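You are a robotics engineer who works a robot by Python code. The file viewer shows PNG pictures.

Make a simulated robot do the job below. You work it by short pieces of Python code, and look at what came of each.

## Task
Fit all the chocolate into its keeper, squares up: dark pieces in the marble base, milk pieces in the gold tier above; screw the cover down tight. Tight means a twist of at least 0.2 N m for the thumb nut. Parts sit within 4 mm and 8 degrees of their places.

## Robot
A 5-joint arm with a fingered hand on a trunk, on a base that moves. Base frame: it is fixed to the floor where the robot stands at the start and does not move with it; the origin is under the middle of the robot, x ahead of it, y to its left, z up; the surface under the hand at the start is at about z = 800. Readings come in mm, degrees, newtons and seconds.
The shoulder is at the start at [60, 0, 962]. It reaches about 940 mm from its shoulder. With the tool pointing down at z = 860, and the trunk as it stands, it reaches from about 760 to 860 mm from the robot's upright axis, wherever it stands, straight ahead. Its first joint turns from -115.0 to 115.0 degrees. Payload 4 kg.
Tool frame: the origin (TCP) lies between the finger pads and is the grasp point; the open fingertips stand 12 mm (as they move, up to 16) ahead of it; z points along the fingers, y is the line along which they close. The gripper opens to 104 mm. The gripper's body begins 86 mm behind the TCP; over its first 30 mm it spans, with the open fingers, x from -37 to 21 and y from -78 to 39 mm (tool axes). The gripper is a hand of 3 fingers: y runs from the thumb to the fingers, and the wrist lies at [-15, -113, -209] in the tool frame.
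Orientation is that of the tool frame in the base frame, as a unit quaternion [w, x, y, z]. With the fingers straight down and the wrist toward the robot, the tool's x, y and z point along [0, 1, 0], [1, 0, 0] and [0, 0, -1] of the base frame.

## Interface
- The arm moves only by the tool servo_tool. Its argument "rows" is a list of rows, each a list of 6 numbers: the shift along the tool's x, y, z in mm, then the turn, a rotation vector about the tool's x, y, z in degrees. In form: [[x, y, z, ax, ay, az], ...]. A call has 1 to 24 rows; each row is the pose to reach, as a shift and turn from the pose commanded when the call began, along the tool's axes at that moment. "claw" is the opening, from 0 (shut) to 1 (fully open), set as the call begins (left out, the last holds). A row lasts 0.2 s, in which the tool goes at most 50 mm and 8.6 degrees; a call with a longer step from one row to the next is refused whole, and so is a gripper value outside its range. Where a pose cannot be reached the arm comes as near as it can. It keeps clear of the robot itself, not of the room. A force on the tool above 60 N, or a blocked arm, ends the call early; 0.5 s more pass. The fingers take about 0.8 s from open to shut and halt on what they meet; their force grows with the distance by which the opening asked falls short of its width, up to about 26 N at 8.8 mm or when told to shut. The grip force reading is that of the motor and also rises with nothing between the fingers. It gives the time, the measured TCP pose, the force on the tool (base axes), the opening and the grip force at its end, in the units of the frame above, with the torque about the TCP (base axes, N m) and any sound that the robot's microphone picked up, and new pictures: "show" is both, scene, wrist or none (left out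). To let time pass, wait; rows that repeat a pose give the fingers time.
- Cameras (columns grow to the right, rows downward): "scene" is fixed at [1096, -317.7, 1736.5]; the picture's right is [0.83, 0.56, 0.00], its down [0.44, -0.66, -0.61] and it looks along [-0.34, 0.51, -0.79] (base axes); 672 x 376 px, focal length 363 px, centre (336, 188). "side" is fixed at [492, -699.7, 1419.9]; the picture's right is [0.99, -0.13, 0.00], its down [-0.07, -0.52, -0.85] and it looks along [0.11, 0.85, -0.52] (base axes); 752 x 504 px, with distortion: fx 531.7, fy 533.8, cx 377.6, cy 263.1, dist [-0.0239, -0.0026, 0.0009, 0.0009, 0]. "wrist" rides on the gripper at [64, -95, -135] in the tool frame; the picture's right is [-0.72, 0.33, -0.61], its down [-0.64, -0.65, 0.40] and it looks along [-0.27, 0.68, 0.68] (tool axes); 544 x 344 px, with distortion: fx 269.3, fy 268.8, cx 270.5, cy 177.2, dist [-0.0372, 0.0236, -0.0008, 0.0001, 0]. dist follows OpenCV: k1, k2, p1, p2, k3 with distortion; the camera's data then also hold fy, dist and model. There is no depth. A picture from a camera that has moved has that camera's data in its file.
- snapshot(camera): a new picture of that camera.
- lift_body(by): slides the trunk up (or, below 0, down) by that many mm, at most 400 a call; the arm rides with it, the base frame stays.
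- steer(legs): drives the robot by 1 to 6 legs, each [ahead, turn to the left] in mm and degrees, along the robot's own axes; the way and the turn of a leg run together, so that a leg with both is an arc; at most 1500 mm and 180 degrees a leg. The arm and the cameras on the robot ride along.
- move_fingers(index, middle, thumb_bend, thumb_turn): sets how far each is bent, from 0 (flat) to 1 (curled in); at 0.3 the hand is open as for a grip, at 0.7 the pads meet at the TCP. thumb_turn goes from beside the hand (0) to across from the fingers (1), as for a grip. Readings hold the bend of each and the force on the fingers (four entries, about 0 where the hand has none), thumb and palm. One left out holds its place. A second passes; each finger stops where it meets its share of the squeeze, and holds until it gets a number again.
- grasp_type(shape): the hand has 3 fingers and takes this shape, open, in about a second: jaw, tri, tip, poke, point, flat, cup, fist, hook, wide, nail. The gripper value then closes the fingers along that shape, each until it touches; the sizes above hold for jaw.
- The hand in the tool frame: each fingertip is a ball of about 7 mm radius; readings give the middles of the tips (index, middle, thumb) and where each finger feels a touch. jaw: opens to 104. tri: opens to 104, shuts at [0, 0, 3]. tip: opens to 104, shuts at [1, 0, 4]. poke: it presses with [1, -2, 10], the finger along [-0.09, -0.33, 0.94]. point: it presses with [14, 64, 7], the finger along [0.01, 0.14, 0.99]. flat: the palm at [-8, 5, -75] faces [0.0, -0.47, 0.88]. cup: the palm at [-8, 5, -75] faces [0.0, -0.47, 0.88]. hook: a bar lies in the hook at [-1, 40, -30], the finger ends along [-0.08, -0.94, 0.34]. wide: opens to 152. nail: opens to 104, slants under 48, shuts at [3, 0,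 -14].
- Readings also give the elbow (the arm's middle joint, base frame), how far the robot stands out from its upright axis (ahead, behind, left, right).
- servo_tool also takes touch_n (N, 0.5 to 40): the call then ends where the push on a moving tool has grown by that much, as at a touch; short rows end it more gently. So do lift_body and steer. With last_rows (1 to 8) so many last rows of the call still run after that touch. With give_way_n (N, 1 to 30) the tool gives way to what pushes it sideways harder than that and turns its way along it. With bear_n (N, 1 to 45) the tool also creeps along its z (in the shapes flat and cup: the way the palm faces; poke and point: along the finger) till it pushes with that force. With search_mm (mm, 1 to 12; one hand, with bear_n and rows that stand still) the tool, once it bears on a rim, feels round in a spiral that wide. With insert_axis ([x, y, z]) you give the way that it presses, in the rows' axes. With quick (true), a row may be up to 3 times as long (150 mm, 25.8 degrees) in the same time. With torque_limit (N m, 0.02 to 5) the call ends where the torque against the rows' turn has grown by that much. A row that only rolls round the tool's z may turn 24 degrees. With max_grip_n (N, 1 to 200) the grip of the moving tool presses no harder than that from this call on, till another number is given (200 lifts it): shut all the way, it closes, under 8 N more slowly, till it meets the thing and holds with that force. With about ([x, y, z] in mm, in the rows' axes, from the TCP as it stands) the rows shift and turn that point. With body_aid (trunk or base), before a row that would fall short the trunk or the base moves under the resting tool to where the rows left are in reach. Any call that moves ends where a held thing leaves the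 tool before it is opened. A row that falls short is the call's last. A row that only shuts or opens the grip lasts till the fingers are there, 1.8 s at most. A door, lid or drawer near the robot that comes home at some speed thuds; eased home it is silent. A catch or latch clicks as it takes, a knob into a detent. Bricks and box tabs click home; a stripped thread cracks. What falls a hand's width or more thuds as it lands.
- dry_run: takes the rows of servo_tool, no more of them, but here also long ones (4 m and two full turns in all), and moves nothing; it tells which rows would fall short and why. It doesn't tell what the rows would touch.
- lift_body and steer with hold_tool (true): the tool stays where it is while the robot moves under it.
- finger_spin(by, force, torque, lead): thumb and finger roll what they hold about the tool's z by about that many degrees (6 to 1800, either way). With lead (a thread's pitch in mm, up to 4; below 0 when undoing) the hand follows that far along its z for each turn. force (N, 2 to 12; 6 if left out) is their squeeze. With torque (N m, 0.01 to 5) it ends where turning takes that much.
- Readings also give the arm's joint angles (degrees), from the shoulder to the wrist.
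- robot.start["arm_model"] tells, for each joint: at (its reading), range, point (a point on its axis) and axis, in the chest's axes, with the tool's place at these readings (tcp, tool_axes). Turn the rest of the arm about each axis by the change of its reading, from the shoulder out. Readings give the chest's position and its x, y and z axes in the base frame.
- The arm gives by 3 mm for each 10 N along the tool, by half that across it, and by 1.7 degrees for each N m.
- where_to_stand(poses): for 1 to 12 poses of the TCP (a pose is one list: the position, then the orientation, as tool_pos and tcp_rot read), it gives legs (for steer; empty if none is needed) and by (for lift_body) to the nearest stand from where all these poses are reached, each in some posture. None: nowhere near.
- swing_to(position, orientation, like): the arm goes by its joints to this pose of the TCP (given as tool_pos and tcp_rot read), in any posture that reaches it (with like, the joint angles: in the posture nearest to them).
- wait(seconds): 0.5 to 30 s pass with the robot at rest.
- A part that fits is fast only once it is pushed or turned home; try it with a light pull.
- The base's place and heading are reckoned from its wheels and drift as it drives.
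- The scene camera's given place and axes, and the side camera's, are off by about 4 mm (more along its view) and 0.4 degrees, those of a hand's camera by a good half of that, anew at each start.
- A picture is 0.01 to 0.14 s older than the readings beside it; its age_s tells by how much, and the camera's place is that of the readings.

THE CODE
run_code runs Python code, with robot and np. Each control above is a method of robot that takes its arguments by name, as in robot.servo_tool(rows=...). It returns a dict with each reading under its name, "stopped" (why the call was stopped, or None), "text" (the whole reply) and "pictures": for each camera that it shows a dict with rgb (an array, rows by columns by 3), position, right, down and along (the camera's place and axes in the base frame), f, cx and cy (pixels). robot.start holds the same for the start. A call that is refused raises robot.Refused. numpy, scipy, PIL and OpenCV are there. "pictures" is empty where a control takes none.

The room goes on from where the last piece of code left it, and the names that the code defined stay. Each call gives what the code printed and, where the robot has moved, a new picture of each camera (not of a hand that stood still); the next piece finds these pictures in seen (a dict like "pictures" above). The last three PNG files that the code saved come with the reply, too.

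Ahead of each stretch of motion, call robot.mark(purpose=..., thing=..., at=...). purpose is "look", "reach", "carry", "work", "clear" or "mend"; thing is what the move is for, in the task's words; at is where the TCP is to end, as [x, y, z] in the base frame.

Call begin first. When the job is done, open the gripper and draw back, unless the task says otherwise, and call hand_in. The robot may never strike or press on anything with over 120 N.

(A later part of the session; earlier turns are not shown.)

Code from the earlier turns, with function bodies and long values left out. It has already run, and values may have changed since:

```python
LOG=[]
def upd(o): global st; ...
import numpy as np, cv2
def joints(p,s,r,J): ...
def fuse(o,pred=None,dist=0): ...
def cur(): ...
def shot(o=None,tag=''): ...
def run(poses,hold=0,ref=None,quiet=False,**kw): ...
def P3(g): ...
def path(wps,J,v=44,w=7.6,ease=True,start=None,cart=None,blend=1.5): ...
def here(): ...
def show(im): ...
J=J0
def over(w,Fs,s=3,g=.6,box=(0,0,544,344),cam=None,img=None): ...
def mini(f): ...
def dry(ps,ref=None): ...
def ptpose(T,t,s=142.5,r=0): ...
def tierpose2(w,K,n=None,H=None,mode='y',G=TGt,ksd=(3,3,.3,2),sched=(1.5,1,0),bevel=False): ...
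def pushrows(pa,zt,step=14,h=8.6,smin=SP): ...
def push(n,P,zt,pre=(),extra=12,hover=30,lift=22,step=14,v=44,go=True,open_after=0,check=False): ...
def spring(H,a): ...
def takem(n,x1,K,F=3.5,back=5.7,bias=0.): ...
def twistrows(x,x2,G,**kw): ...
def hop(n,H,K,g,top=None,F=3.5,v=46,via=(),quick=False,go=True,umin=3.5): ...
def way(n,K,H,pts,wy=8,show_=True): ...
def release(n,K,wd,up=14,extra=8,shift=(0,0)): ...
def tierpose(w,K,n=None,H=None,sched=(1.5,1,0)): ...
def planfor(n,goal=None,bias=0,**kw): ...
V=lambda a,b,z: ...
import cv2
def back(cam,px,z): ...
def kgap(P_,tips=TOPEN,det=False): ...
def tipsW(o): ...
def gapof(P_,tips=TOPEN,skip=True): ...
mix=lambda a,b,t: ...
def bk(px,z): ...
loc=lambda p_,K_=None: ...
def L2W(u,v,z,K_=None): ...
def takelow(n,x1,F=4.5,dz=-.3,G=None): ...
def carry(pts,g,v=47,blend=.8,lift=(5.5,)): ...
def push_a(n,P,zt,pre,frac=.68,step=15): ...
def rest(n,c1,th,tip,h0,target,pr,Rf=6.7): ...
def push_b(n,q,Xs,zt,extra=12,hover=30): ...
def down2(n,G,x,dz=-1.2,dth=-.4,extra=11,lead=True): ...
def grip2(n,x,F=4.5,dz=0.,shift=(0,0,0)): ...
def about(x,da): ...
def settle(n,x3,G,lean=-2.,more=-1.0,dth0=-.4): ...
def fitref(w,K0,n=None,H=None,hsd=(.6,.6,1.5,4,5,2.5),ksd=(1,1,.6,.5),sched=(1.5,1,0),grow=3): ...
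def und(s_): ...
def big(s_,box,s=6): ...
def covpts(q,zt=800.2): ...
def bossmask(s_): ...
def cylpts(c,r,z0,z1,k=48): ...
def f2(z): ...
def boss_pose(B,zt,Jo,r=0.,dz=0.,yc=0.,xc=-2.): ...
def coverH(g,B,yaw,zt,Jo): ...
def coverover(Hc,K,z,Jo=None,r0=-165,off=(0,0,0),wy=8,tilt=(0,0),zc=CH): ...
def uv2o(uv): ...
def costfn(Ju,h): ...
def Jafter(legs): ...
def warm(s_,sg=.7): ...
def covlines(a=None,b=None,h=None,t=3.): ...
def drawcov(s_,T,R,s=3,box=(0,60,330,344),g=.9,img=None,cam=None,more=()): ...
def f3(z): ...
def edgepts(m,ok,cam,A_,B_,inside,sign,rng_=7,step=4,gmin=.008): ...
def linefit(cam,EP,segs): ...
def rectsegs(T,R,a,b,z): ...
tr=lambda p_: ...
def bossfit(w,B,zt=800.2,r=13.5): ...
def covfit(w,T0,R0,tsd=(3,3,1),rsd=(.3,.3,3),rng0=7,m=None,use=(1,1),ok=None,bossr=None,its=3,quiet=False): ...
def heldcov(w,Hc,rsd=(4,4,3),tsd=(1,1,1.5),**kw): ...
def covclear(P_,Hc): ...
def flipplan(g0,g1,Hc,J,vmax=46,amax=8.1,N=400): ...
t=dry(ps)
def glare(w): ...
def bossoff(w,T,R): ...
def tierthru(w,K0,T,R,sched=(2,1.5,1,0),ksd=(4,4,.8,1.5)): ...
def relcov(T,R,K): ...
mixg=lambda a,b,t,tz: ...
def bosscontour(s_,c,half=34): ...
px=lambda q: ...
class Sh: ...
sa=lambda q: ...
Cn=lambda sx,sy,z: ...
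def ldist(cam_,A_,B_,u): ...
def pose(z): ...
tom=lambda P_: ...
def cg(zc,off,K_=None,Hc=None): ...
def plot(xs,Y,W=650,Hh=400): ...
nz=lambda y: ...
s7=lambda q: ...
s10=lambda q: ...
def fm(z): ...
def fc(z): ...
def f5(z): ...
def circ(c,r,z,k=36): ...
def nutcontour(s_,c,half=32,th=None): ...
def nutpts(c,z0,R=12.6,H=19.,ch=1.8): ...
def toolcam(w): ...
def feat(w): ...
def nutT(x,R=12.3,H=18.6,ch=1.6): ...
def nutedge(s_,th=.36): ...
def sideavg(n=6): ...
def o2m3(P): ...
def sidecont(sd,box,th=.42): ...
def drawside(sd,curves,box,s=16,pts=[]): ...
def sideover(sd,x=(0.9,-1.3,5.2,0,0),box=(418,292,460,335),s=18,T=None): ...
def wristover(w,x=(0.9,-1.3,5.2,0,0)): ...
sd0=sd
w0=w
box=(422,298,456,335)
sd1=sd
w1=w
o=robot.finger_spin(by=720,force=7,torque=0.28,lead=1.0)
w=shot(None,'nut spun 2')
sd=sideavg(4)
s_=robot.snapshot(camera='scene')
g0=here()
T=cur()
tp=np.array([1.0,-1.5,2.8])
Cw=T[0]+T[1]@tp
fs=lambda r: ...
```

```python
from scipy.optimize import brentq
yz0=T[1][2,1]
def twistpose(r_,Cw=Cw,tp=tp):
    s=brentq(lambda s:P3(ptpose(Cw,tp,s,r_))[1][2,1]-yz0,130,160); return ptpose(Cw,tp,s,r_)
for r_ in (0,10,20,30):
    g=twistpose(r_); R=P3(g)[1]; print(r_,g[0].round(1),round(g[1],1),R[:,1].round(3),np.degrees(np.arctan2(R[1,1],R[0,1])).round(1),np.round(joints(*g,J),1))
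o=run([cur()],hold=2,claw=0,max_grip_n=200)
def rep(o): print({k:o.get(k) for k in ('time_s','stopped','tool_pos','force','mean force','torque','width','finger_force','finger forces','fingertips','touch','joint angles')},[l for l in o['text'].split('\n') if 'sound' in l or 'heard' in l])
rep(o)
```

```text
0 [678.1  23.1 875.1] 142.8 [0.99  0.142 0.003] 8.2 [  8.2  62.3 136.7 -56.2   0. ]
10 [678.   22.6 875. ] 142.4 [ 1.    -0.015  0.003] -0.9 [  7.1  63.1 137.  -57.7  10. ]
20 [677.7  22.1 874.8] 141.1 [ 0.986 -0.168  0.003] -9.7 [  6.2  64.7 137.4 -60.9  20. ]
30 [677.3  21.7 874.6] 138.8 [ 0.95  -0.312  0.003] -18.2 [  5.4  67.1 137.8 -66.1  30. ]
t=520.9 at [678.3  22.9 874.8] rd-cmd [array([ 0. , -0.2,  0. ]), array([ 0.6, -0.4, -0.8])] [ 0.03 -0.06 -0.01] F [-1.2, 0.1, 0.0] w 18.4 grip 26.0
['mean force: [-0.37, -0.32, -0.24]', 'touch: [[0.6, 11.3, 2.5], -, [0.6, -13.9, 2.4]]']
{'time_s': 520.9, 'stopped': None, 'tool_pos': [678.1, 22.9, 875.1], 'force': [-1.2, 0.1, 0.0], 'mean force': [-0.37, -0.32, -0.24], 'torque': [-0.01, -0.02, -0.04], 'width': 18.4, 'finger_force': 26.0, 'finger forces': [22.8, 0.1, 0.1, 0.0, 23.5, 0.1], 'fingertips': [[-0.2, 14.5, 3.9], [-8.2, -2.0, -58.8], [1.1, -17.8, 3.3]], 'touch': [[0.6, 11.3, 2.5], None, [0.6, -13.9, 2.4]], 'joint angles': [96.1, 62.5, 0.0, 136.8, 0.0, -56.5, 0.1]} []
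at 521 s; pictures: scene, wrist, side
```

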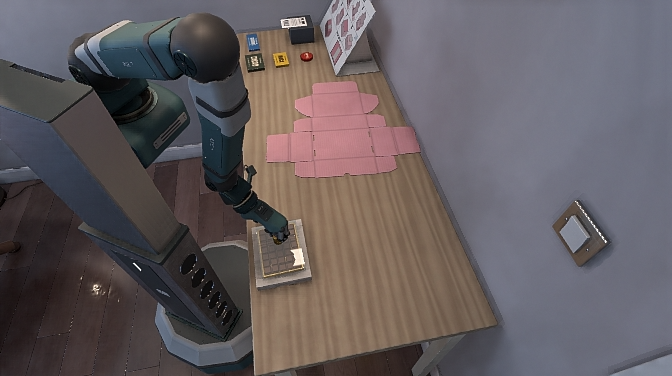

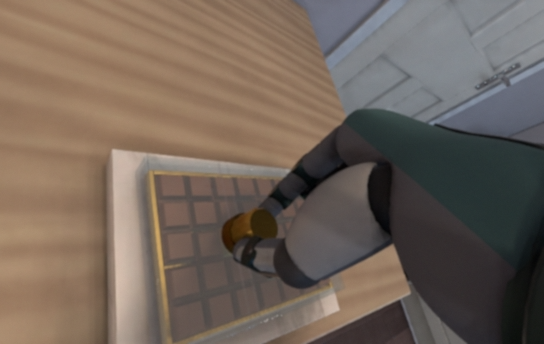

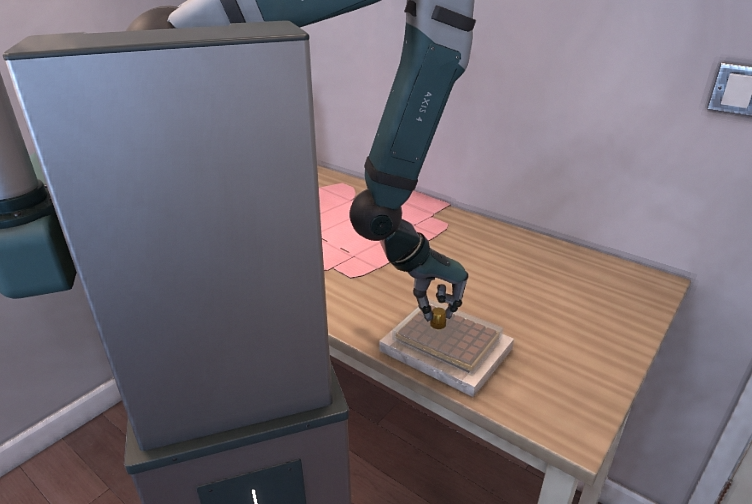

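```python
w2=shot(None,'before twist'); sd2=sideavg(3)
T=cur(); Cw=T[0]+T[1]@tp; yz0=T[1][2,1]; r0=here()[2]
ps=[P3(twistpose(r0+r_,Cw,tp)) for r_ in np.arange(1.5,24.1,1.5)]
o=run(ps,torque_limit=0.28); rep(o); print(o['text'][-400:]); print(here())
w=shot(None,'twist 1'); sd=sideavg(3)
show(np.hstack([over(w2,[],s=9,g=0.7,box=(205,190,293,280)),over(w,[],s=9,g=0.7,box=(205,190,293,280))]))
show(np.hstack([drawside(sd2,[],(372,270,520,400),5),drawside(sd,[],(372,270,520,400),5)]))
```

```text
t=525.2 at [677.5  22.2 874.5] rd-cmd [array([-0.1,  1.9,  0.3]), array([-0.8,  0.6, -0.4])] [-0.06 -0.11  0.26] F [0.3, -1.8, 0.6] w 16.9 grip 26.2
['touch: [[0.0, 11.0, 2.5], -, [-2.1, -13.0, 0.3]]']
{'time_s': 525.2, 'stopped': None, 'tool_pos': [677.6, 23.6, 874.8], 'force': [0.3, -1.8, 0.6], 'mean force': None, 'torque': [-0.03, 0.0, 0.2], 'width': 16.9, 'finger_force': 26.2, 'finger forces': [27.1, 0.0, 0.0, 0.0, 27.0, 0.0], 'fingertips': [[-0.2, 14.5, 3.9], [-8.2, -2.0, -58.8], [-2.5, -17.4, 2.1]], 'touch': [[0.0, 11.0, 2.5], None, [-2.1, -13.0, 0.3]], 'joint angles': [98.1, 65.8, 0.0, 137.6, 0.0, -63.5, 23.7]} []
int angles: [98.1, 65.8, 0.0, 137.6, 0.0, -63.5, 23.7]
elbow: [654.8, -8.7, 1412.0]
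joints allow a turn about the tool's z of: [0.0, 0.0]
trunk travel left (down, up): [-820.0, 170.0]
robot x, y, heading: [348.9, -103.2, 104.2]
stands out: [286.0, 286.0, 326.0, 393.0]
chest position: [348.2, -101.0, 1306.7]
chest axes: [[-0.2453, 0.9694, 0.0002], [-0.9694, -0.2453, 0.0002], [0.0002, -0.0001, 1.0]]
(array([677.53807417,  22.20532336, 874.45715772]), np.float64(140.08750669226464), 23.895870862836077)
at 525 s; pictures: scene, wrist, side, p1250.png, p1251.png
```

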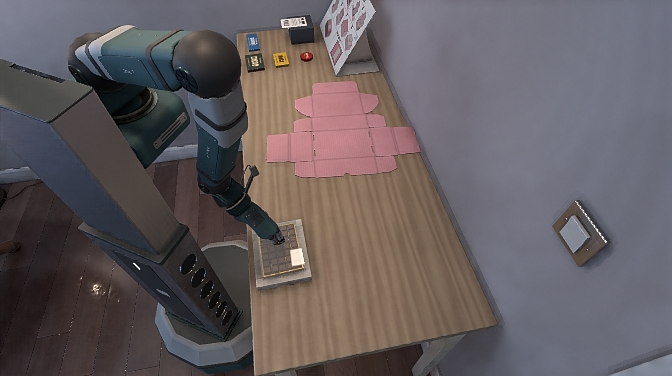

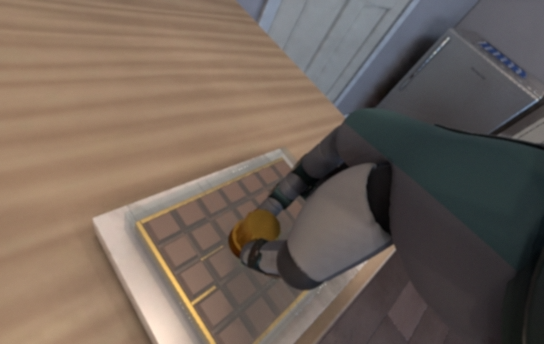

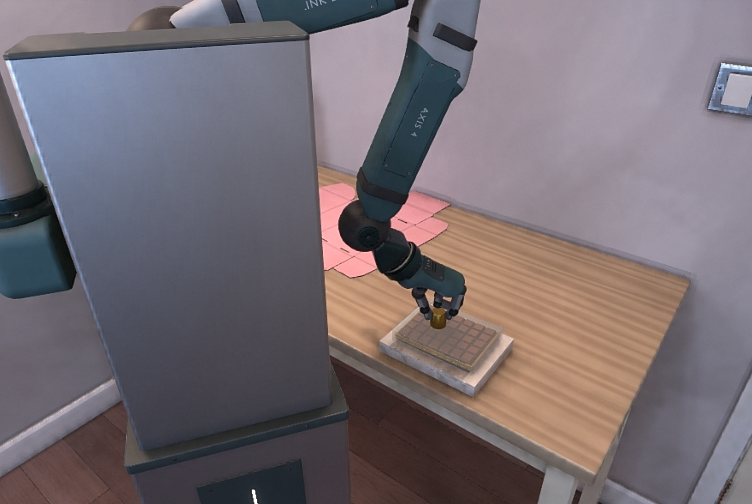

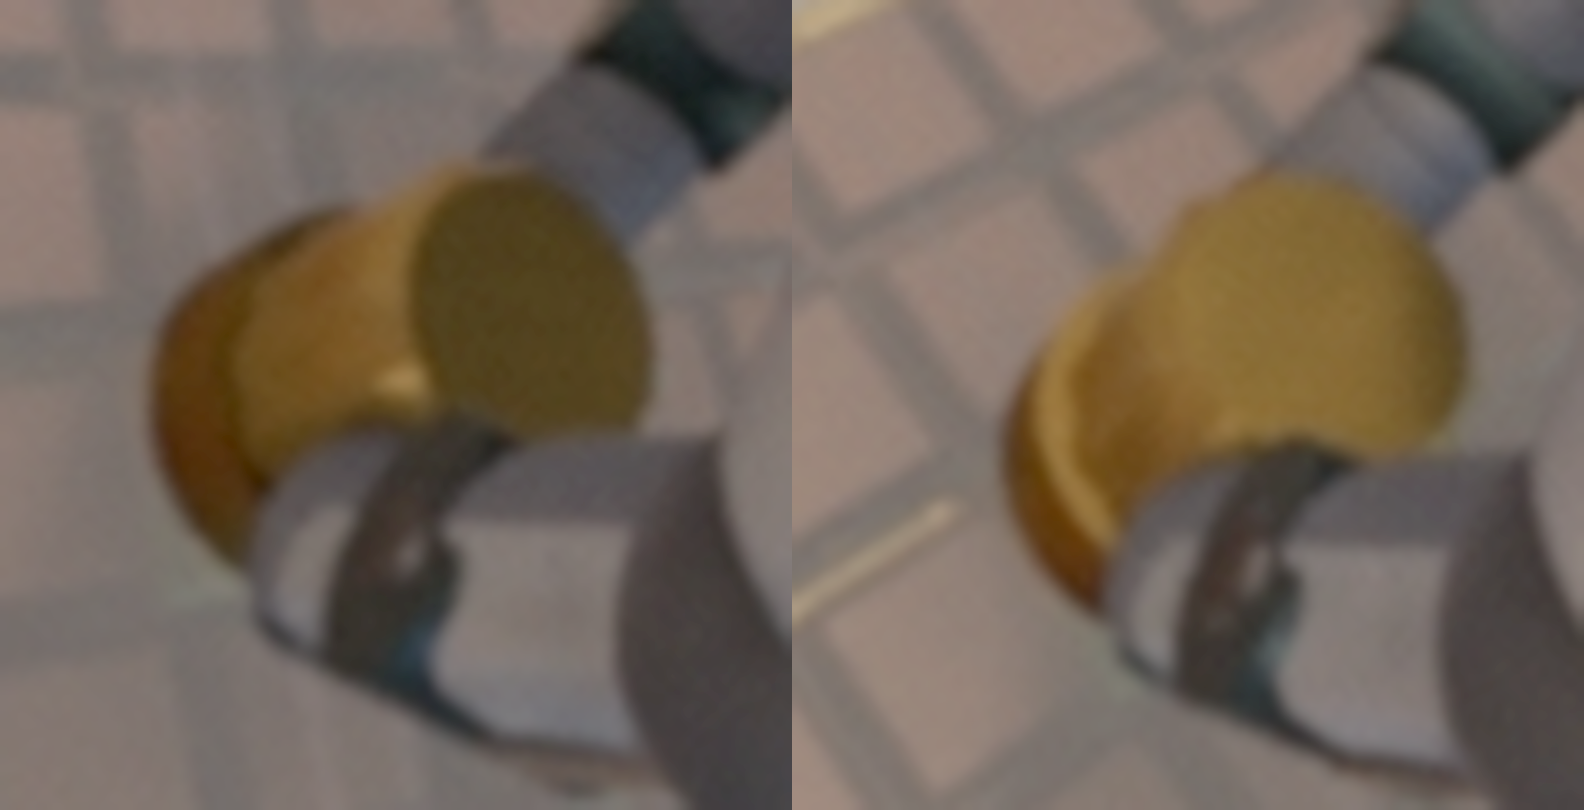

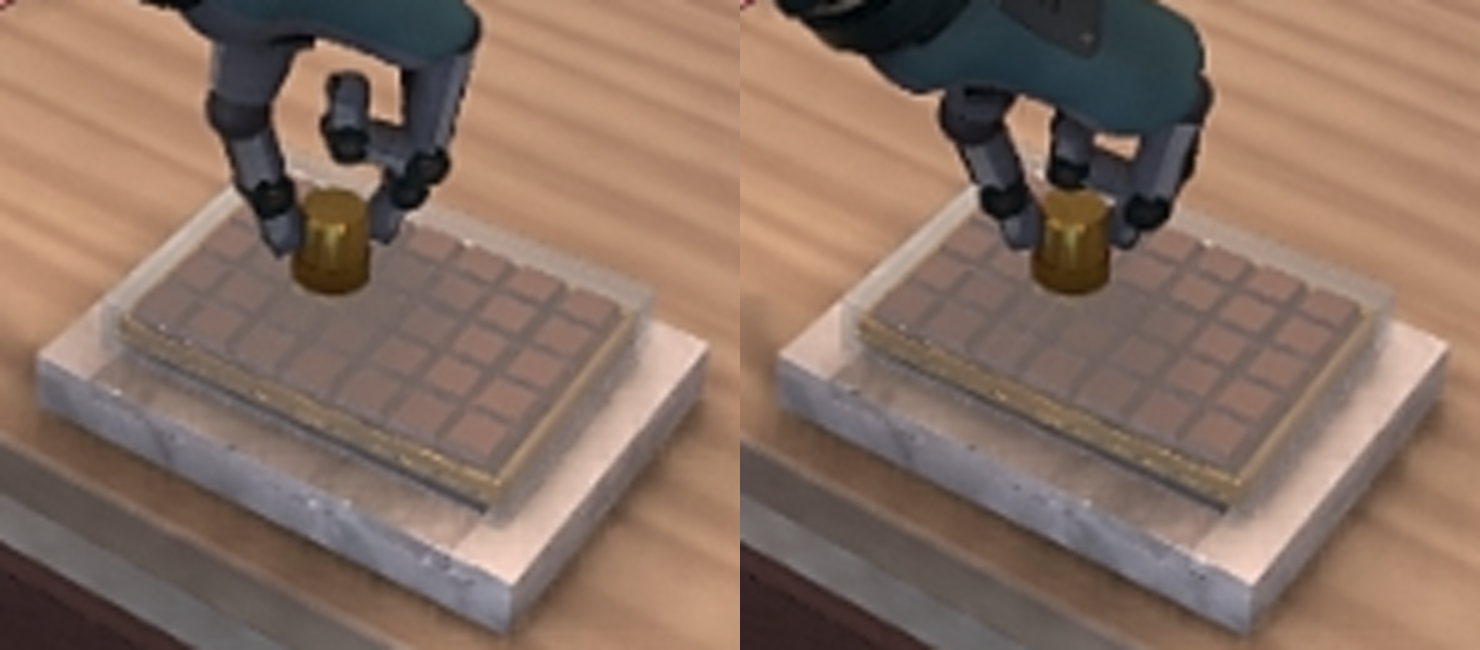

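```python
r1=here()[2]
ps=[P3(twistpose(r1+r_,Cw,tp)) for r_ in np.arange(1.5,12.1,1.5)]
print([np.round(joints(*twistpose(r1+12,Cw,tp),J),1)])
o=run(ps,torque_limit=0.09); rep(o); print(o['text'][-200:]); print(here())
w=shot(None,'twist 2'); sd=sideavg(3)
show(np.hstack([over(w2,[],s=9,g=0.7,box=(205,190,293,280)),over(w,[],s=9,g=0.7,box=(205,190,293,280))]))
show(np.hstack([drawside(sd2,[],(372,270,520,400),5),drawside(sd,[],(372,270,520,400),5)]))
```

```text
[array([  4.9,  69.3, 137.8, -70.3,  35.9])]
t=527.1 at [676.9  21.2 873.9] rd-cmd [array([-0.1,  1. , -0.8]), array([-2. , -1. , -0.8])] [-0.09  0.01  0.13] F [-0.1, -3.1, 0.0] w 17.2 grip 26.5
['touch: [[-0.1, 11.0, 3.0], -, [0.3, -13.1, 0.3]]']
{'time_s': 527.1, 'stopped': None, 'tool_pos': [677.1, 22.2, 873.4], 'force': [-0.1, -3.1, 0.0], 'mean force': None, 'torque': [-0.09, -0.12, 0.28], 'width': 17.2, 'finger_force': 26.5, 'finger forces': [25.1, 0.1, 0.0, 0.0, 27.0, 0.0], 'fingertips': [[-0.2, 14.5, 3.9], [-8.2, -2.0, -58.8], [-1.3, -17.6, 2.7]], 'touch': [[-0.1, 11.0, 3.0], None, [0.3, -13.1, 0.3]], 'joint angles': [99.1, 69.3, 0.0, 137.9, 0.0, -70.3, 35.5]} []
ing: [348.9, -103.2, 104.2]
stands out: [286.0, 286.0, 326.0, 400.0]
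chest position: [348.2, -101.1, 1306.7]
chest axes: [[-0.2455, 0.9694, 0.0003], [-0.9694, -0.2455, 0.0002], [0.0003, -0.0003, 1.0]]
(array([676.90397641,  21.22019878, 873.93992837]), np.float64(136.79997432111836), 35.737724279473824)
at 527 s; pictures: scene, wrist, side, p1252.png, p1253.png
```

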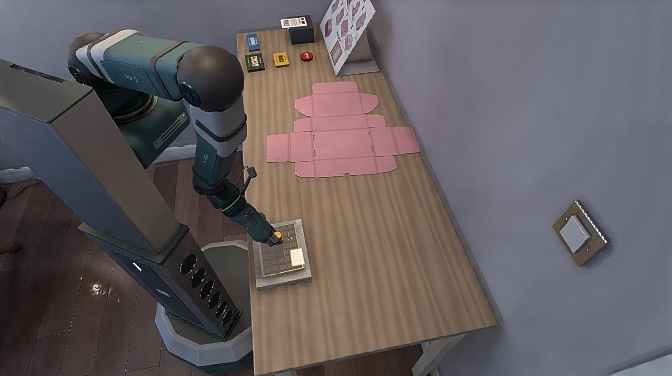

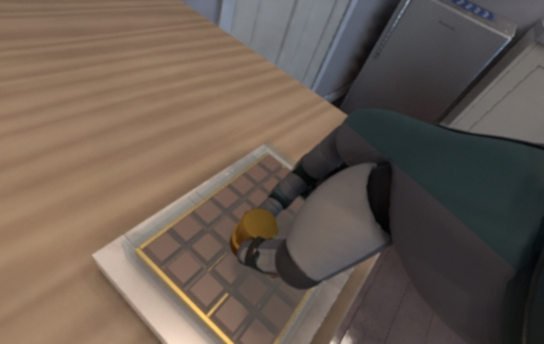

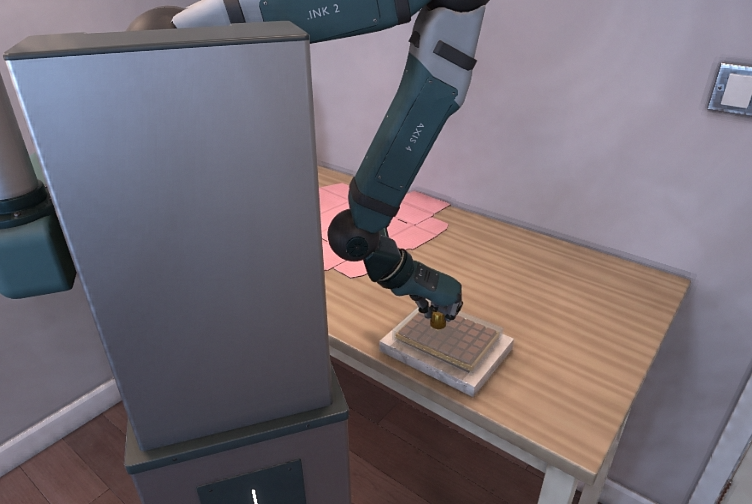

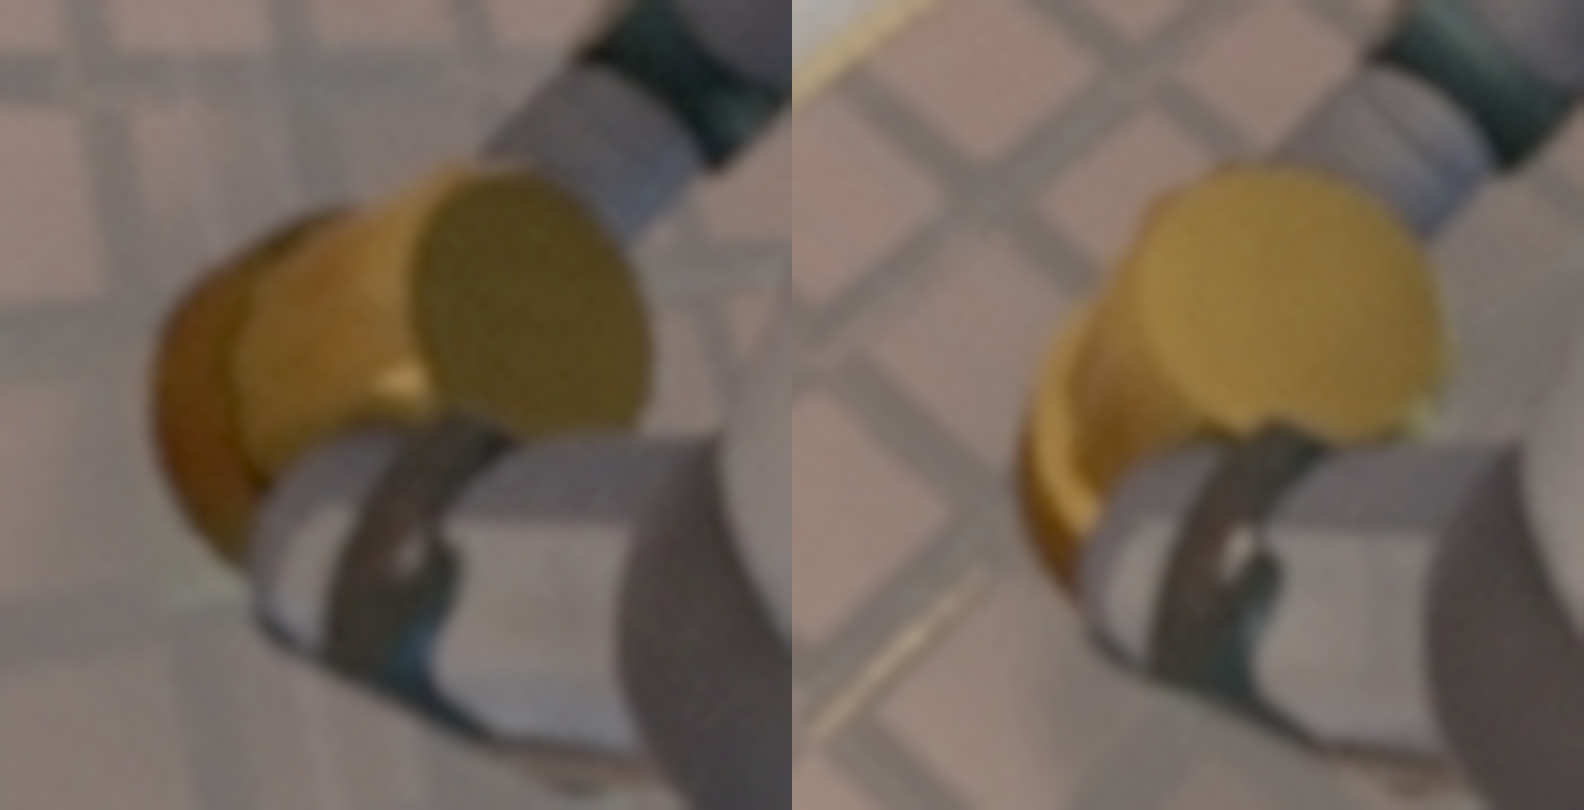

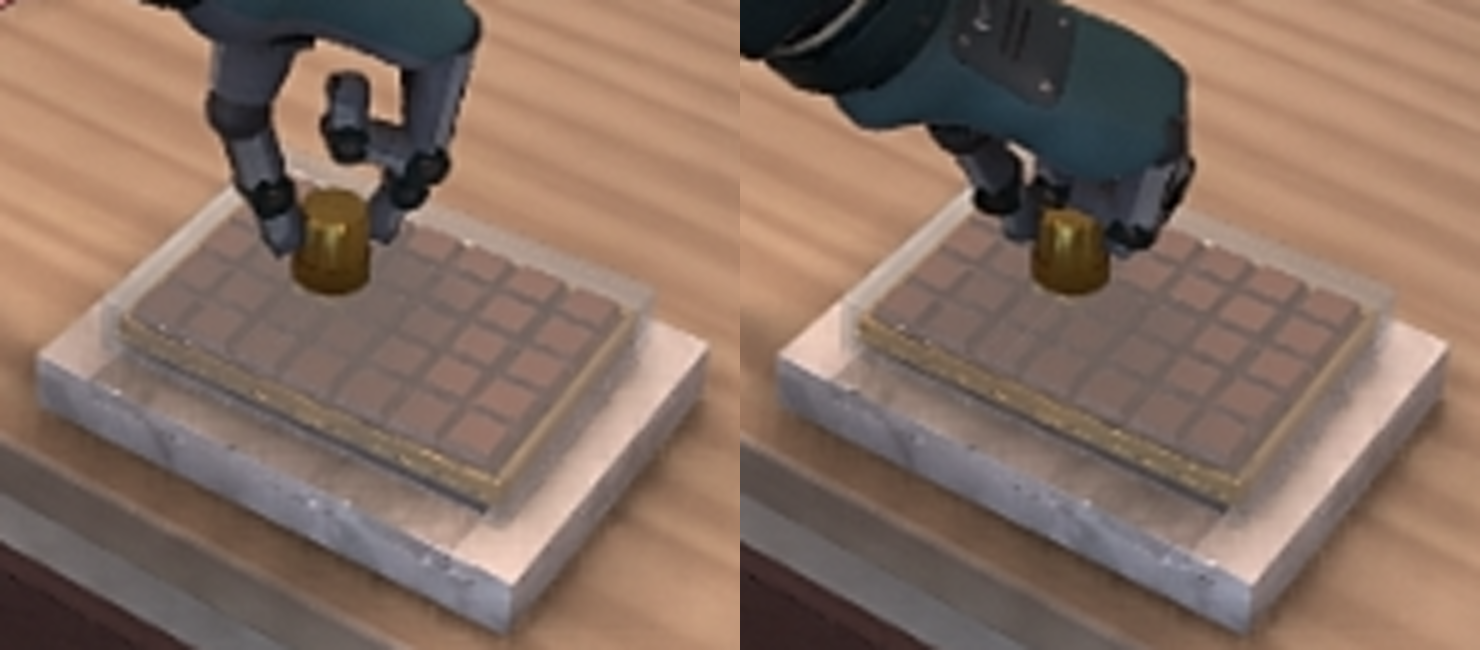

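```python
tz=np.array([l['torque'] for l in LOG[-60:-4] if 'torque' in l and np.linalg.norm(l['force'])<2.5]); print(len(tz),tz.mean(0).round(3),tz.std(0).round(3))
for i in range(2):
    o=robot.wait(seconds=0.5); upd(o); print(o['torque'],o['force'],o.get('mean force'),o['finger forces'])
```

```text
36 [-0.001  0.003 -0.   ] [0.024 0.028 0.019]
[-0.09, -0.06, 0.28] [-0.9, -2.0, 0.1] [-0.72, -2.78, 0.06] [25.0, 0.1, 0.1, 0.0, 26.9, 0.0]
[-0.1, -0.1, 0.28] [-0.3, -3.0, 0.1] [-0.7, -2.04, 0.15] [25.2, 0.0, 0.1, 0.0, 27.0, 0.1]
at 528 s; pictures: scene, wrist, side
```

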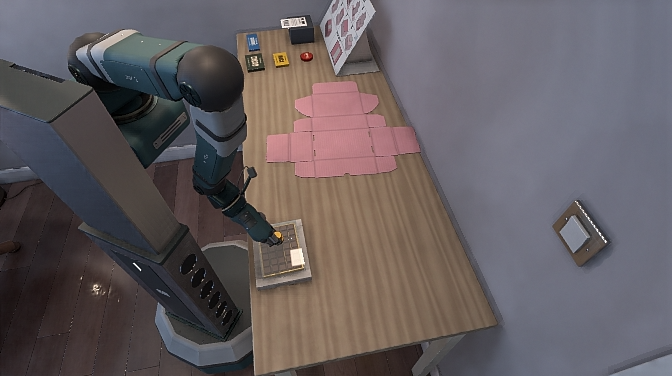

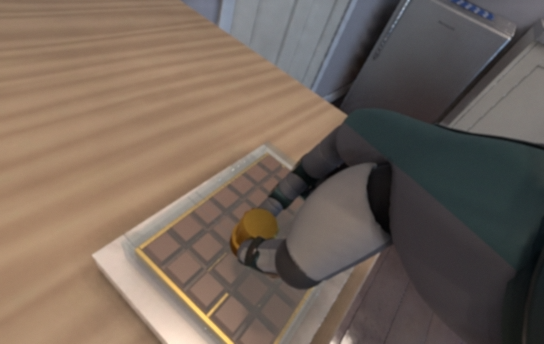

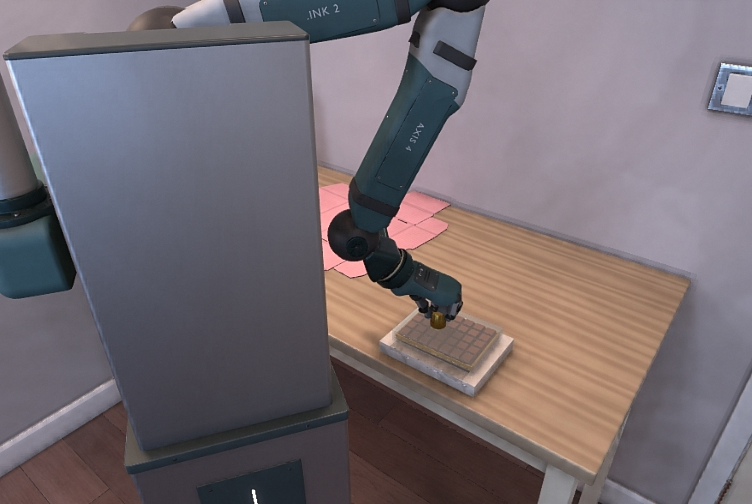

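```python
g0=here(); p0=g0[0]; d=(p0[:2]-J[:2]); d/=np.linalg.norm(d)
gend=(np.r_[p0[:2]+d*70,1010.],142.5,10.)
print(np.round(joints(*gend,J),1))
wps=[(p0+[0,0,35],g0[1],g0[2]),gend]
ps=[cur(),cur(),P3((p0+[0,0,5],g0[1],g0[2]))]+path(wps,J,v=36,start=(p0+[0,0,5],g0[1],g0[2]))
for q in ps: print(q[0].round(1))
t=dry(ps); print(t)
if 'every row is in reach' in t:
    robot.mark(purpose='clear',thing='thumb nut',at=[round(float(x),1) for x in gend[0]])
    o=run(ps,claw=0.75); rep(o)
    w=shot(None,'final'); sd=sideavg(4)
    show(np.hstack([drawside(sd2,[],(372,270,520,400),5),drawside(sd,[],(372,270,520,400),5)]))
    show(over(w,[],s=3,g=0.8))
```

```text
[  7.5  34.8 138.6 -30.9  10. ]
Traceback (most recent call last):
  File "code393", line 6, in <module>
    ps=[cur(),cur(),P3((p0+[0,0,5],g0[1],g0[2]))]+path(wps,J,v=36,start=(p0+[0,0,5],g0[1],g0[2]))
                                                  ~~~~^^^^^^^^^^^^^^^^^^^^^^^^^^^^^^^^^^^^^^^^^^^
ValueError: too many values to unpack (expected 2)
at 528 s; pictures: none, as the robot has not moved
```

```python
s0=P3((p0+[0,0,5],g0[1],g0[2]))
ps=[cur(),cur(),s0]+path(wps,J,v=36,start=s0)
for q in ps: print(q[0].round(1))
t=dry(ps); print(t)
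if 'every row is in reach' in t:
    robot.mark(purpose='clear',thing='thumb nut',at=[round(float(x),1) for x in gend[0]])
    o=run(ps,claw=0.75); rep(o)
    w=shot(None,'final'); sd=sideavg(4)
    show(np.hstack([drawside(sd2,[],(372,270,520,400),5),drawside(sd,[],(372,270,520,400),5)]))
    show(over(w,[],s=3,g=0.8))
```

```text
[676.9  21.2 873.9]
[676.9  21.2 873.9]
[676.9  21.2 878.9]
[677.   21.2 896.3]
[690.6  23.7 927.8]
[708.4  27.  955.1]
[726.2  30.2 981.3]
[ 739.5   32.7 1000.9]
[ 745.8   33.8 1010. ]
every row is in reach
fingertips at the last pose, as now bent (base frame): [[761.0, 34.0, 1007.0], [743.0, 20.0, 1068.0], [728.0, 34.0, 1008.0]]
t=531.2 at [ 745.2   34.4 1011.3] rd-cmd [array([-0.3,  1.2,  1.4]), array([-1.2,  0.6,  2.4])] [ 0.25 -0.1  -0.18] F [0.2, 0.9, -0.7] w 78.7 grip 0.0
{'time_s': 531.2, 'stopped': None, 'tool_pos': [745.5, 35.0, 1011.4], 'force': [0.2, 0.9, -0.7], 'mean force': None, 'torque': [0.03, 0.0, 0.02], 'width': 78.7, 'finger_force': 0.0, 'finger forces': [0.0, 0.1, 0.0, 0.1, 0.0, 0.0], 'fingertips': [[-0.5, 45.7, 3.7], [-8.0, -4.4, -48.1], [0.0, -47.1, 3.1]], 'touch': None, 'joint angles': [96.7, 34.5, 0.0, 139.0, 0.0, -31.1, 10.3]} []
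at 531 s; pictures: scene, wrist, side, p1254.png, p1255.png
```

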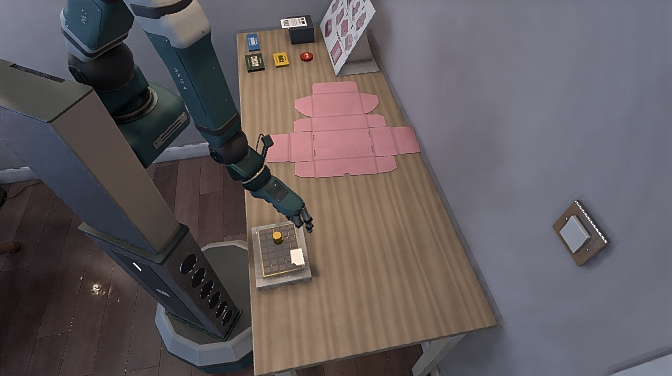

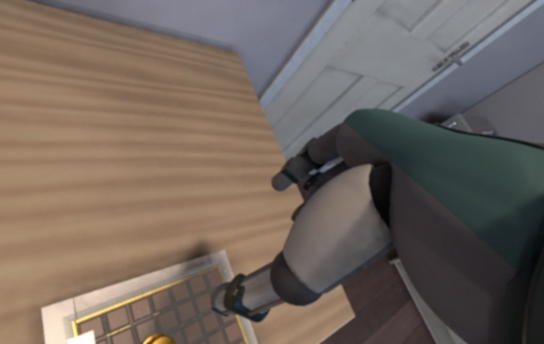

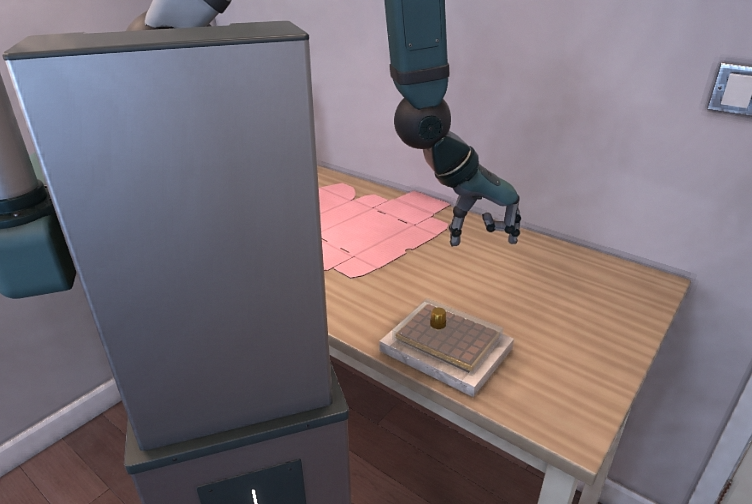

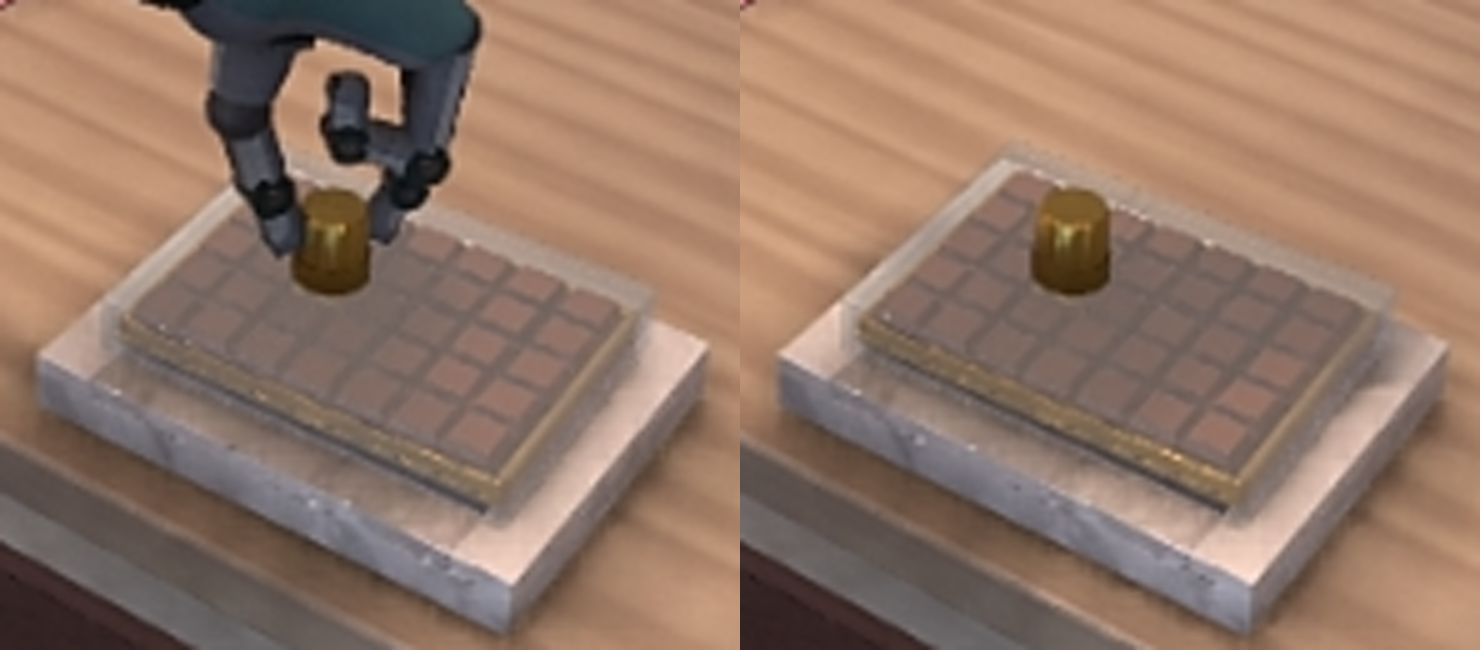

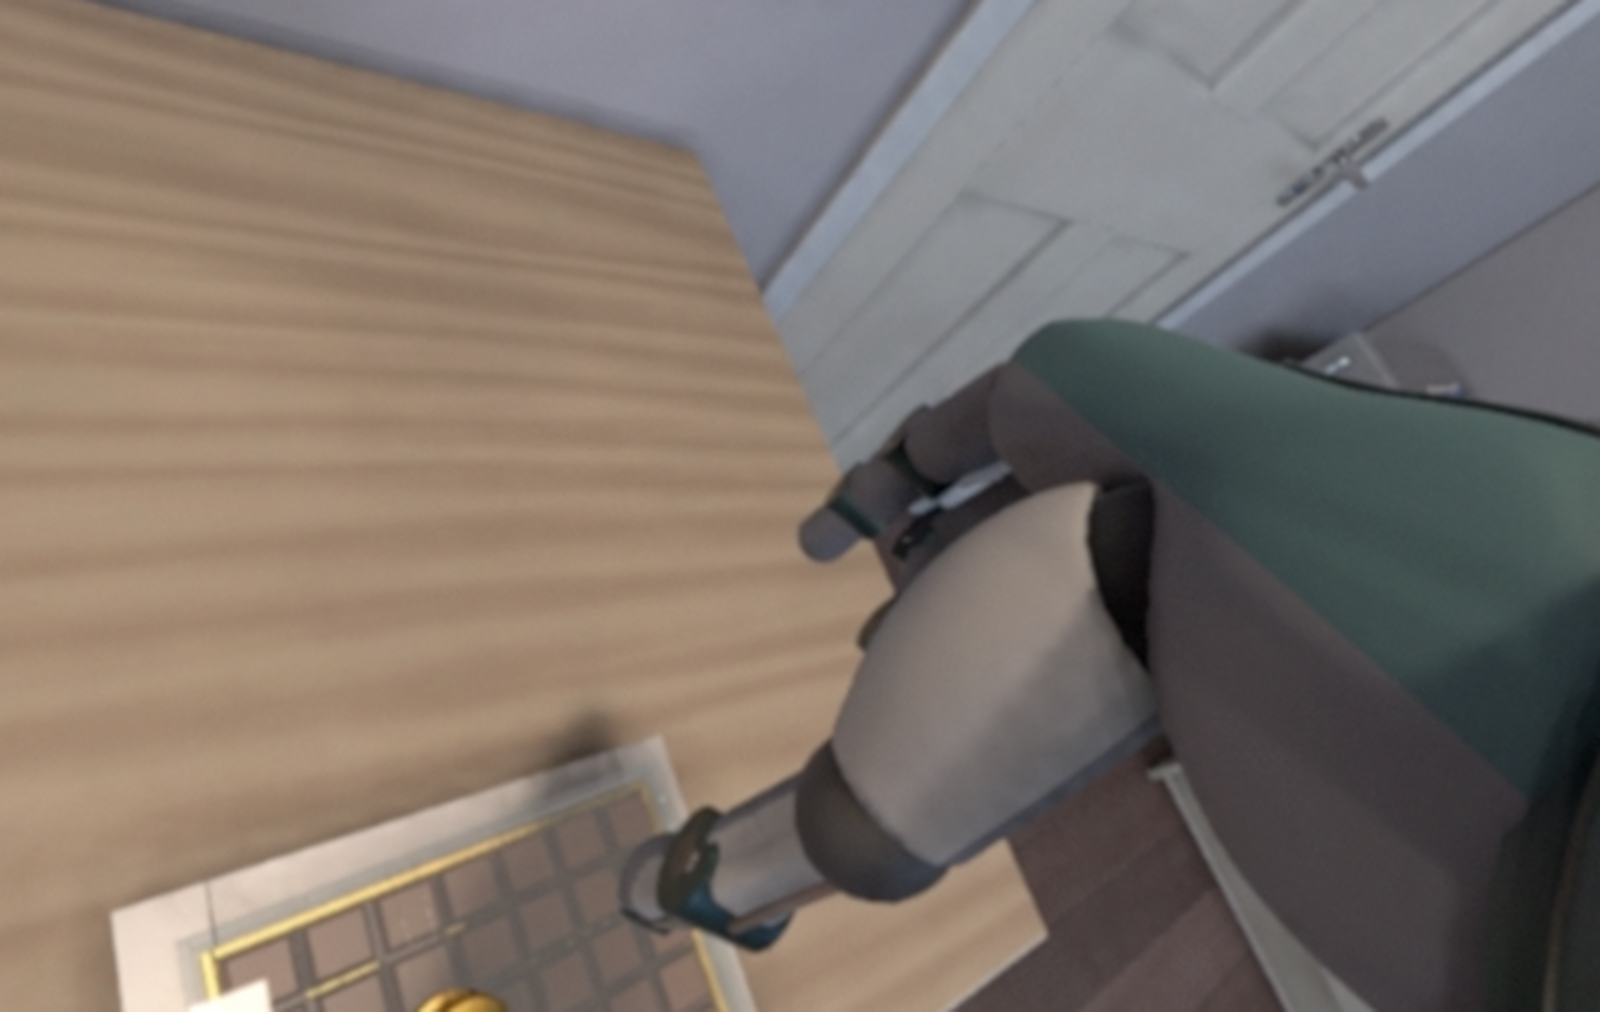

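```python
sc=robot.snapshot(camera='scene')['pictures']['scene']; s0_=robot.start['pictures']['scene']['rgb']
c=lambda a:cv2.resize(a[0:376,200:520],None,fx=2.5,fy=2.5,interpolation=cv2.INTER_CUBIC)
show(np.hstack([c(s0_),c(sc['rgb'])]))
c=lambda a:cv2.resize(a[0:95,225:385],None,fx=5,fy=5,interpolation=cv2.INTER_CUBIC)
show(np.hstack([c(s0_),c(sc['rgb'])]))
a=sd['rgb'].astype(float); print(np.round(a[302:332,437:441].mean(1).sum(-1)/3).astype(int))
```

```text
[160 158 160 156 157 128  86  87  87  86  86  83  90 118 105  83  73  62  58  54  50  49  43  42  40  38  34  92 111 102]
at 531 s; pictures: p1256.png, p1257.png
```

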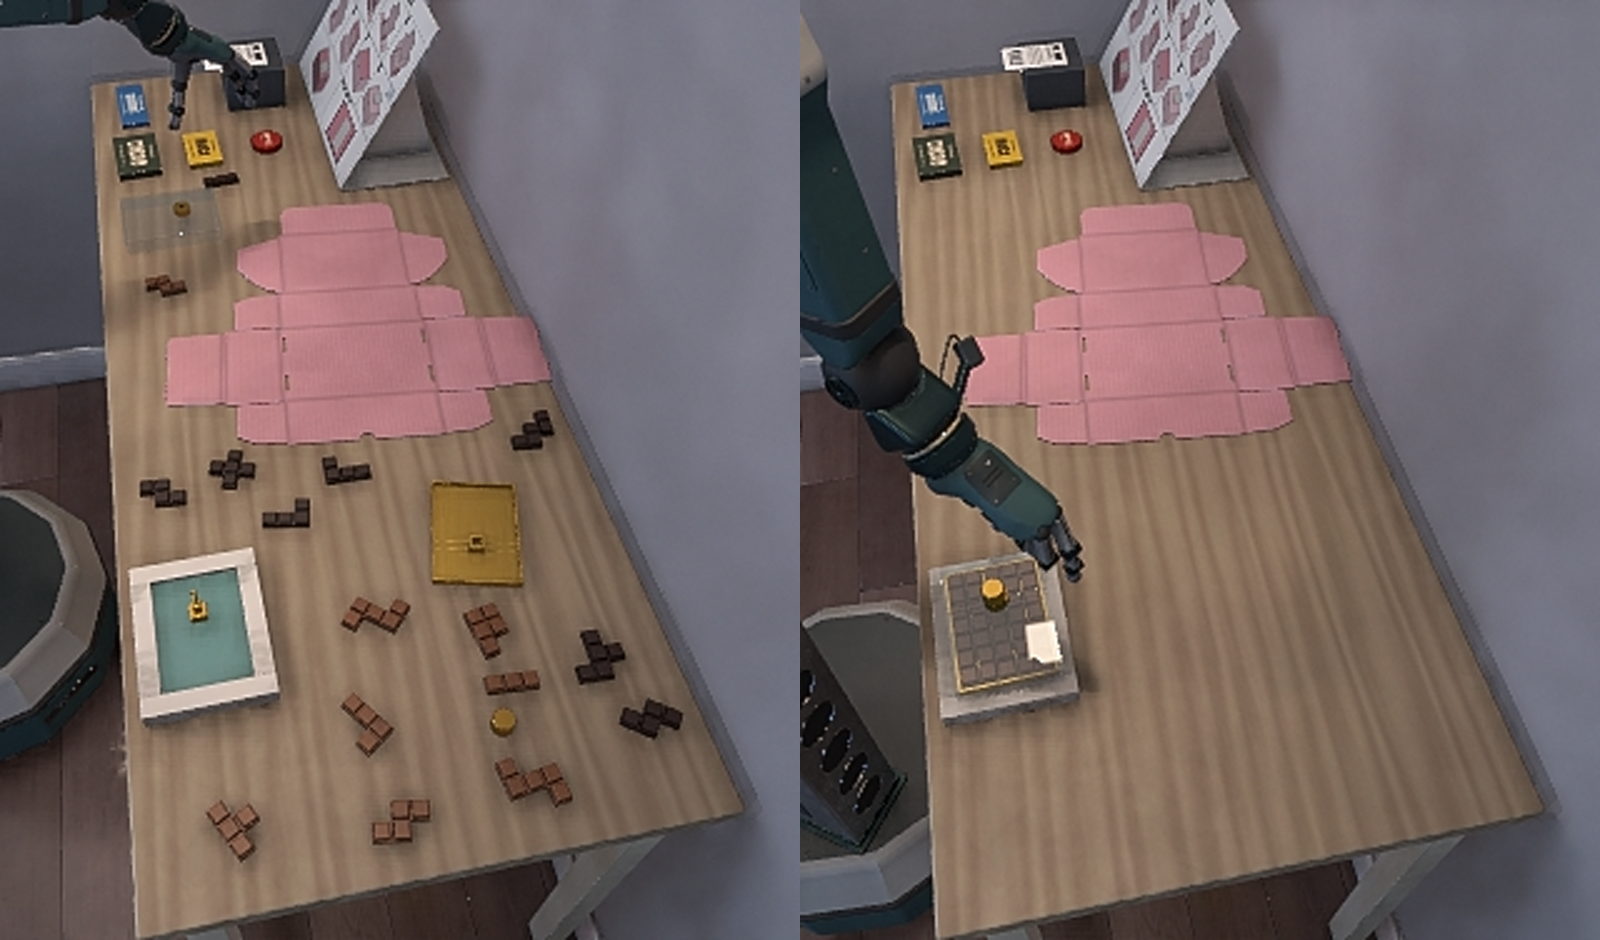

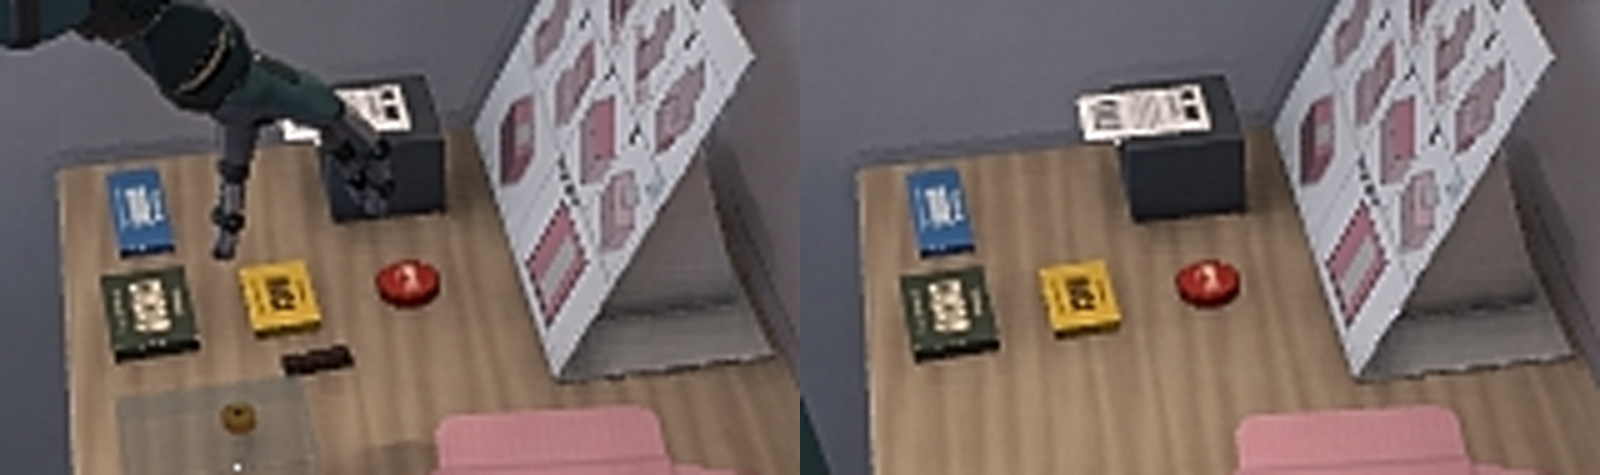

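Request:
hand_in()

```text
Handed in.
```

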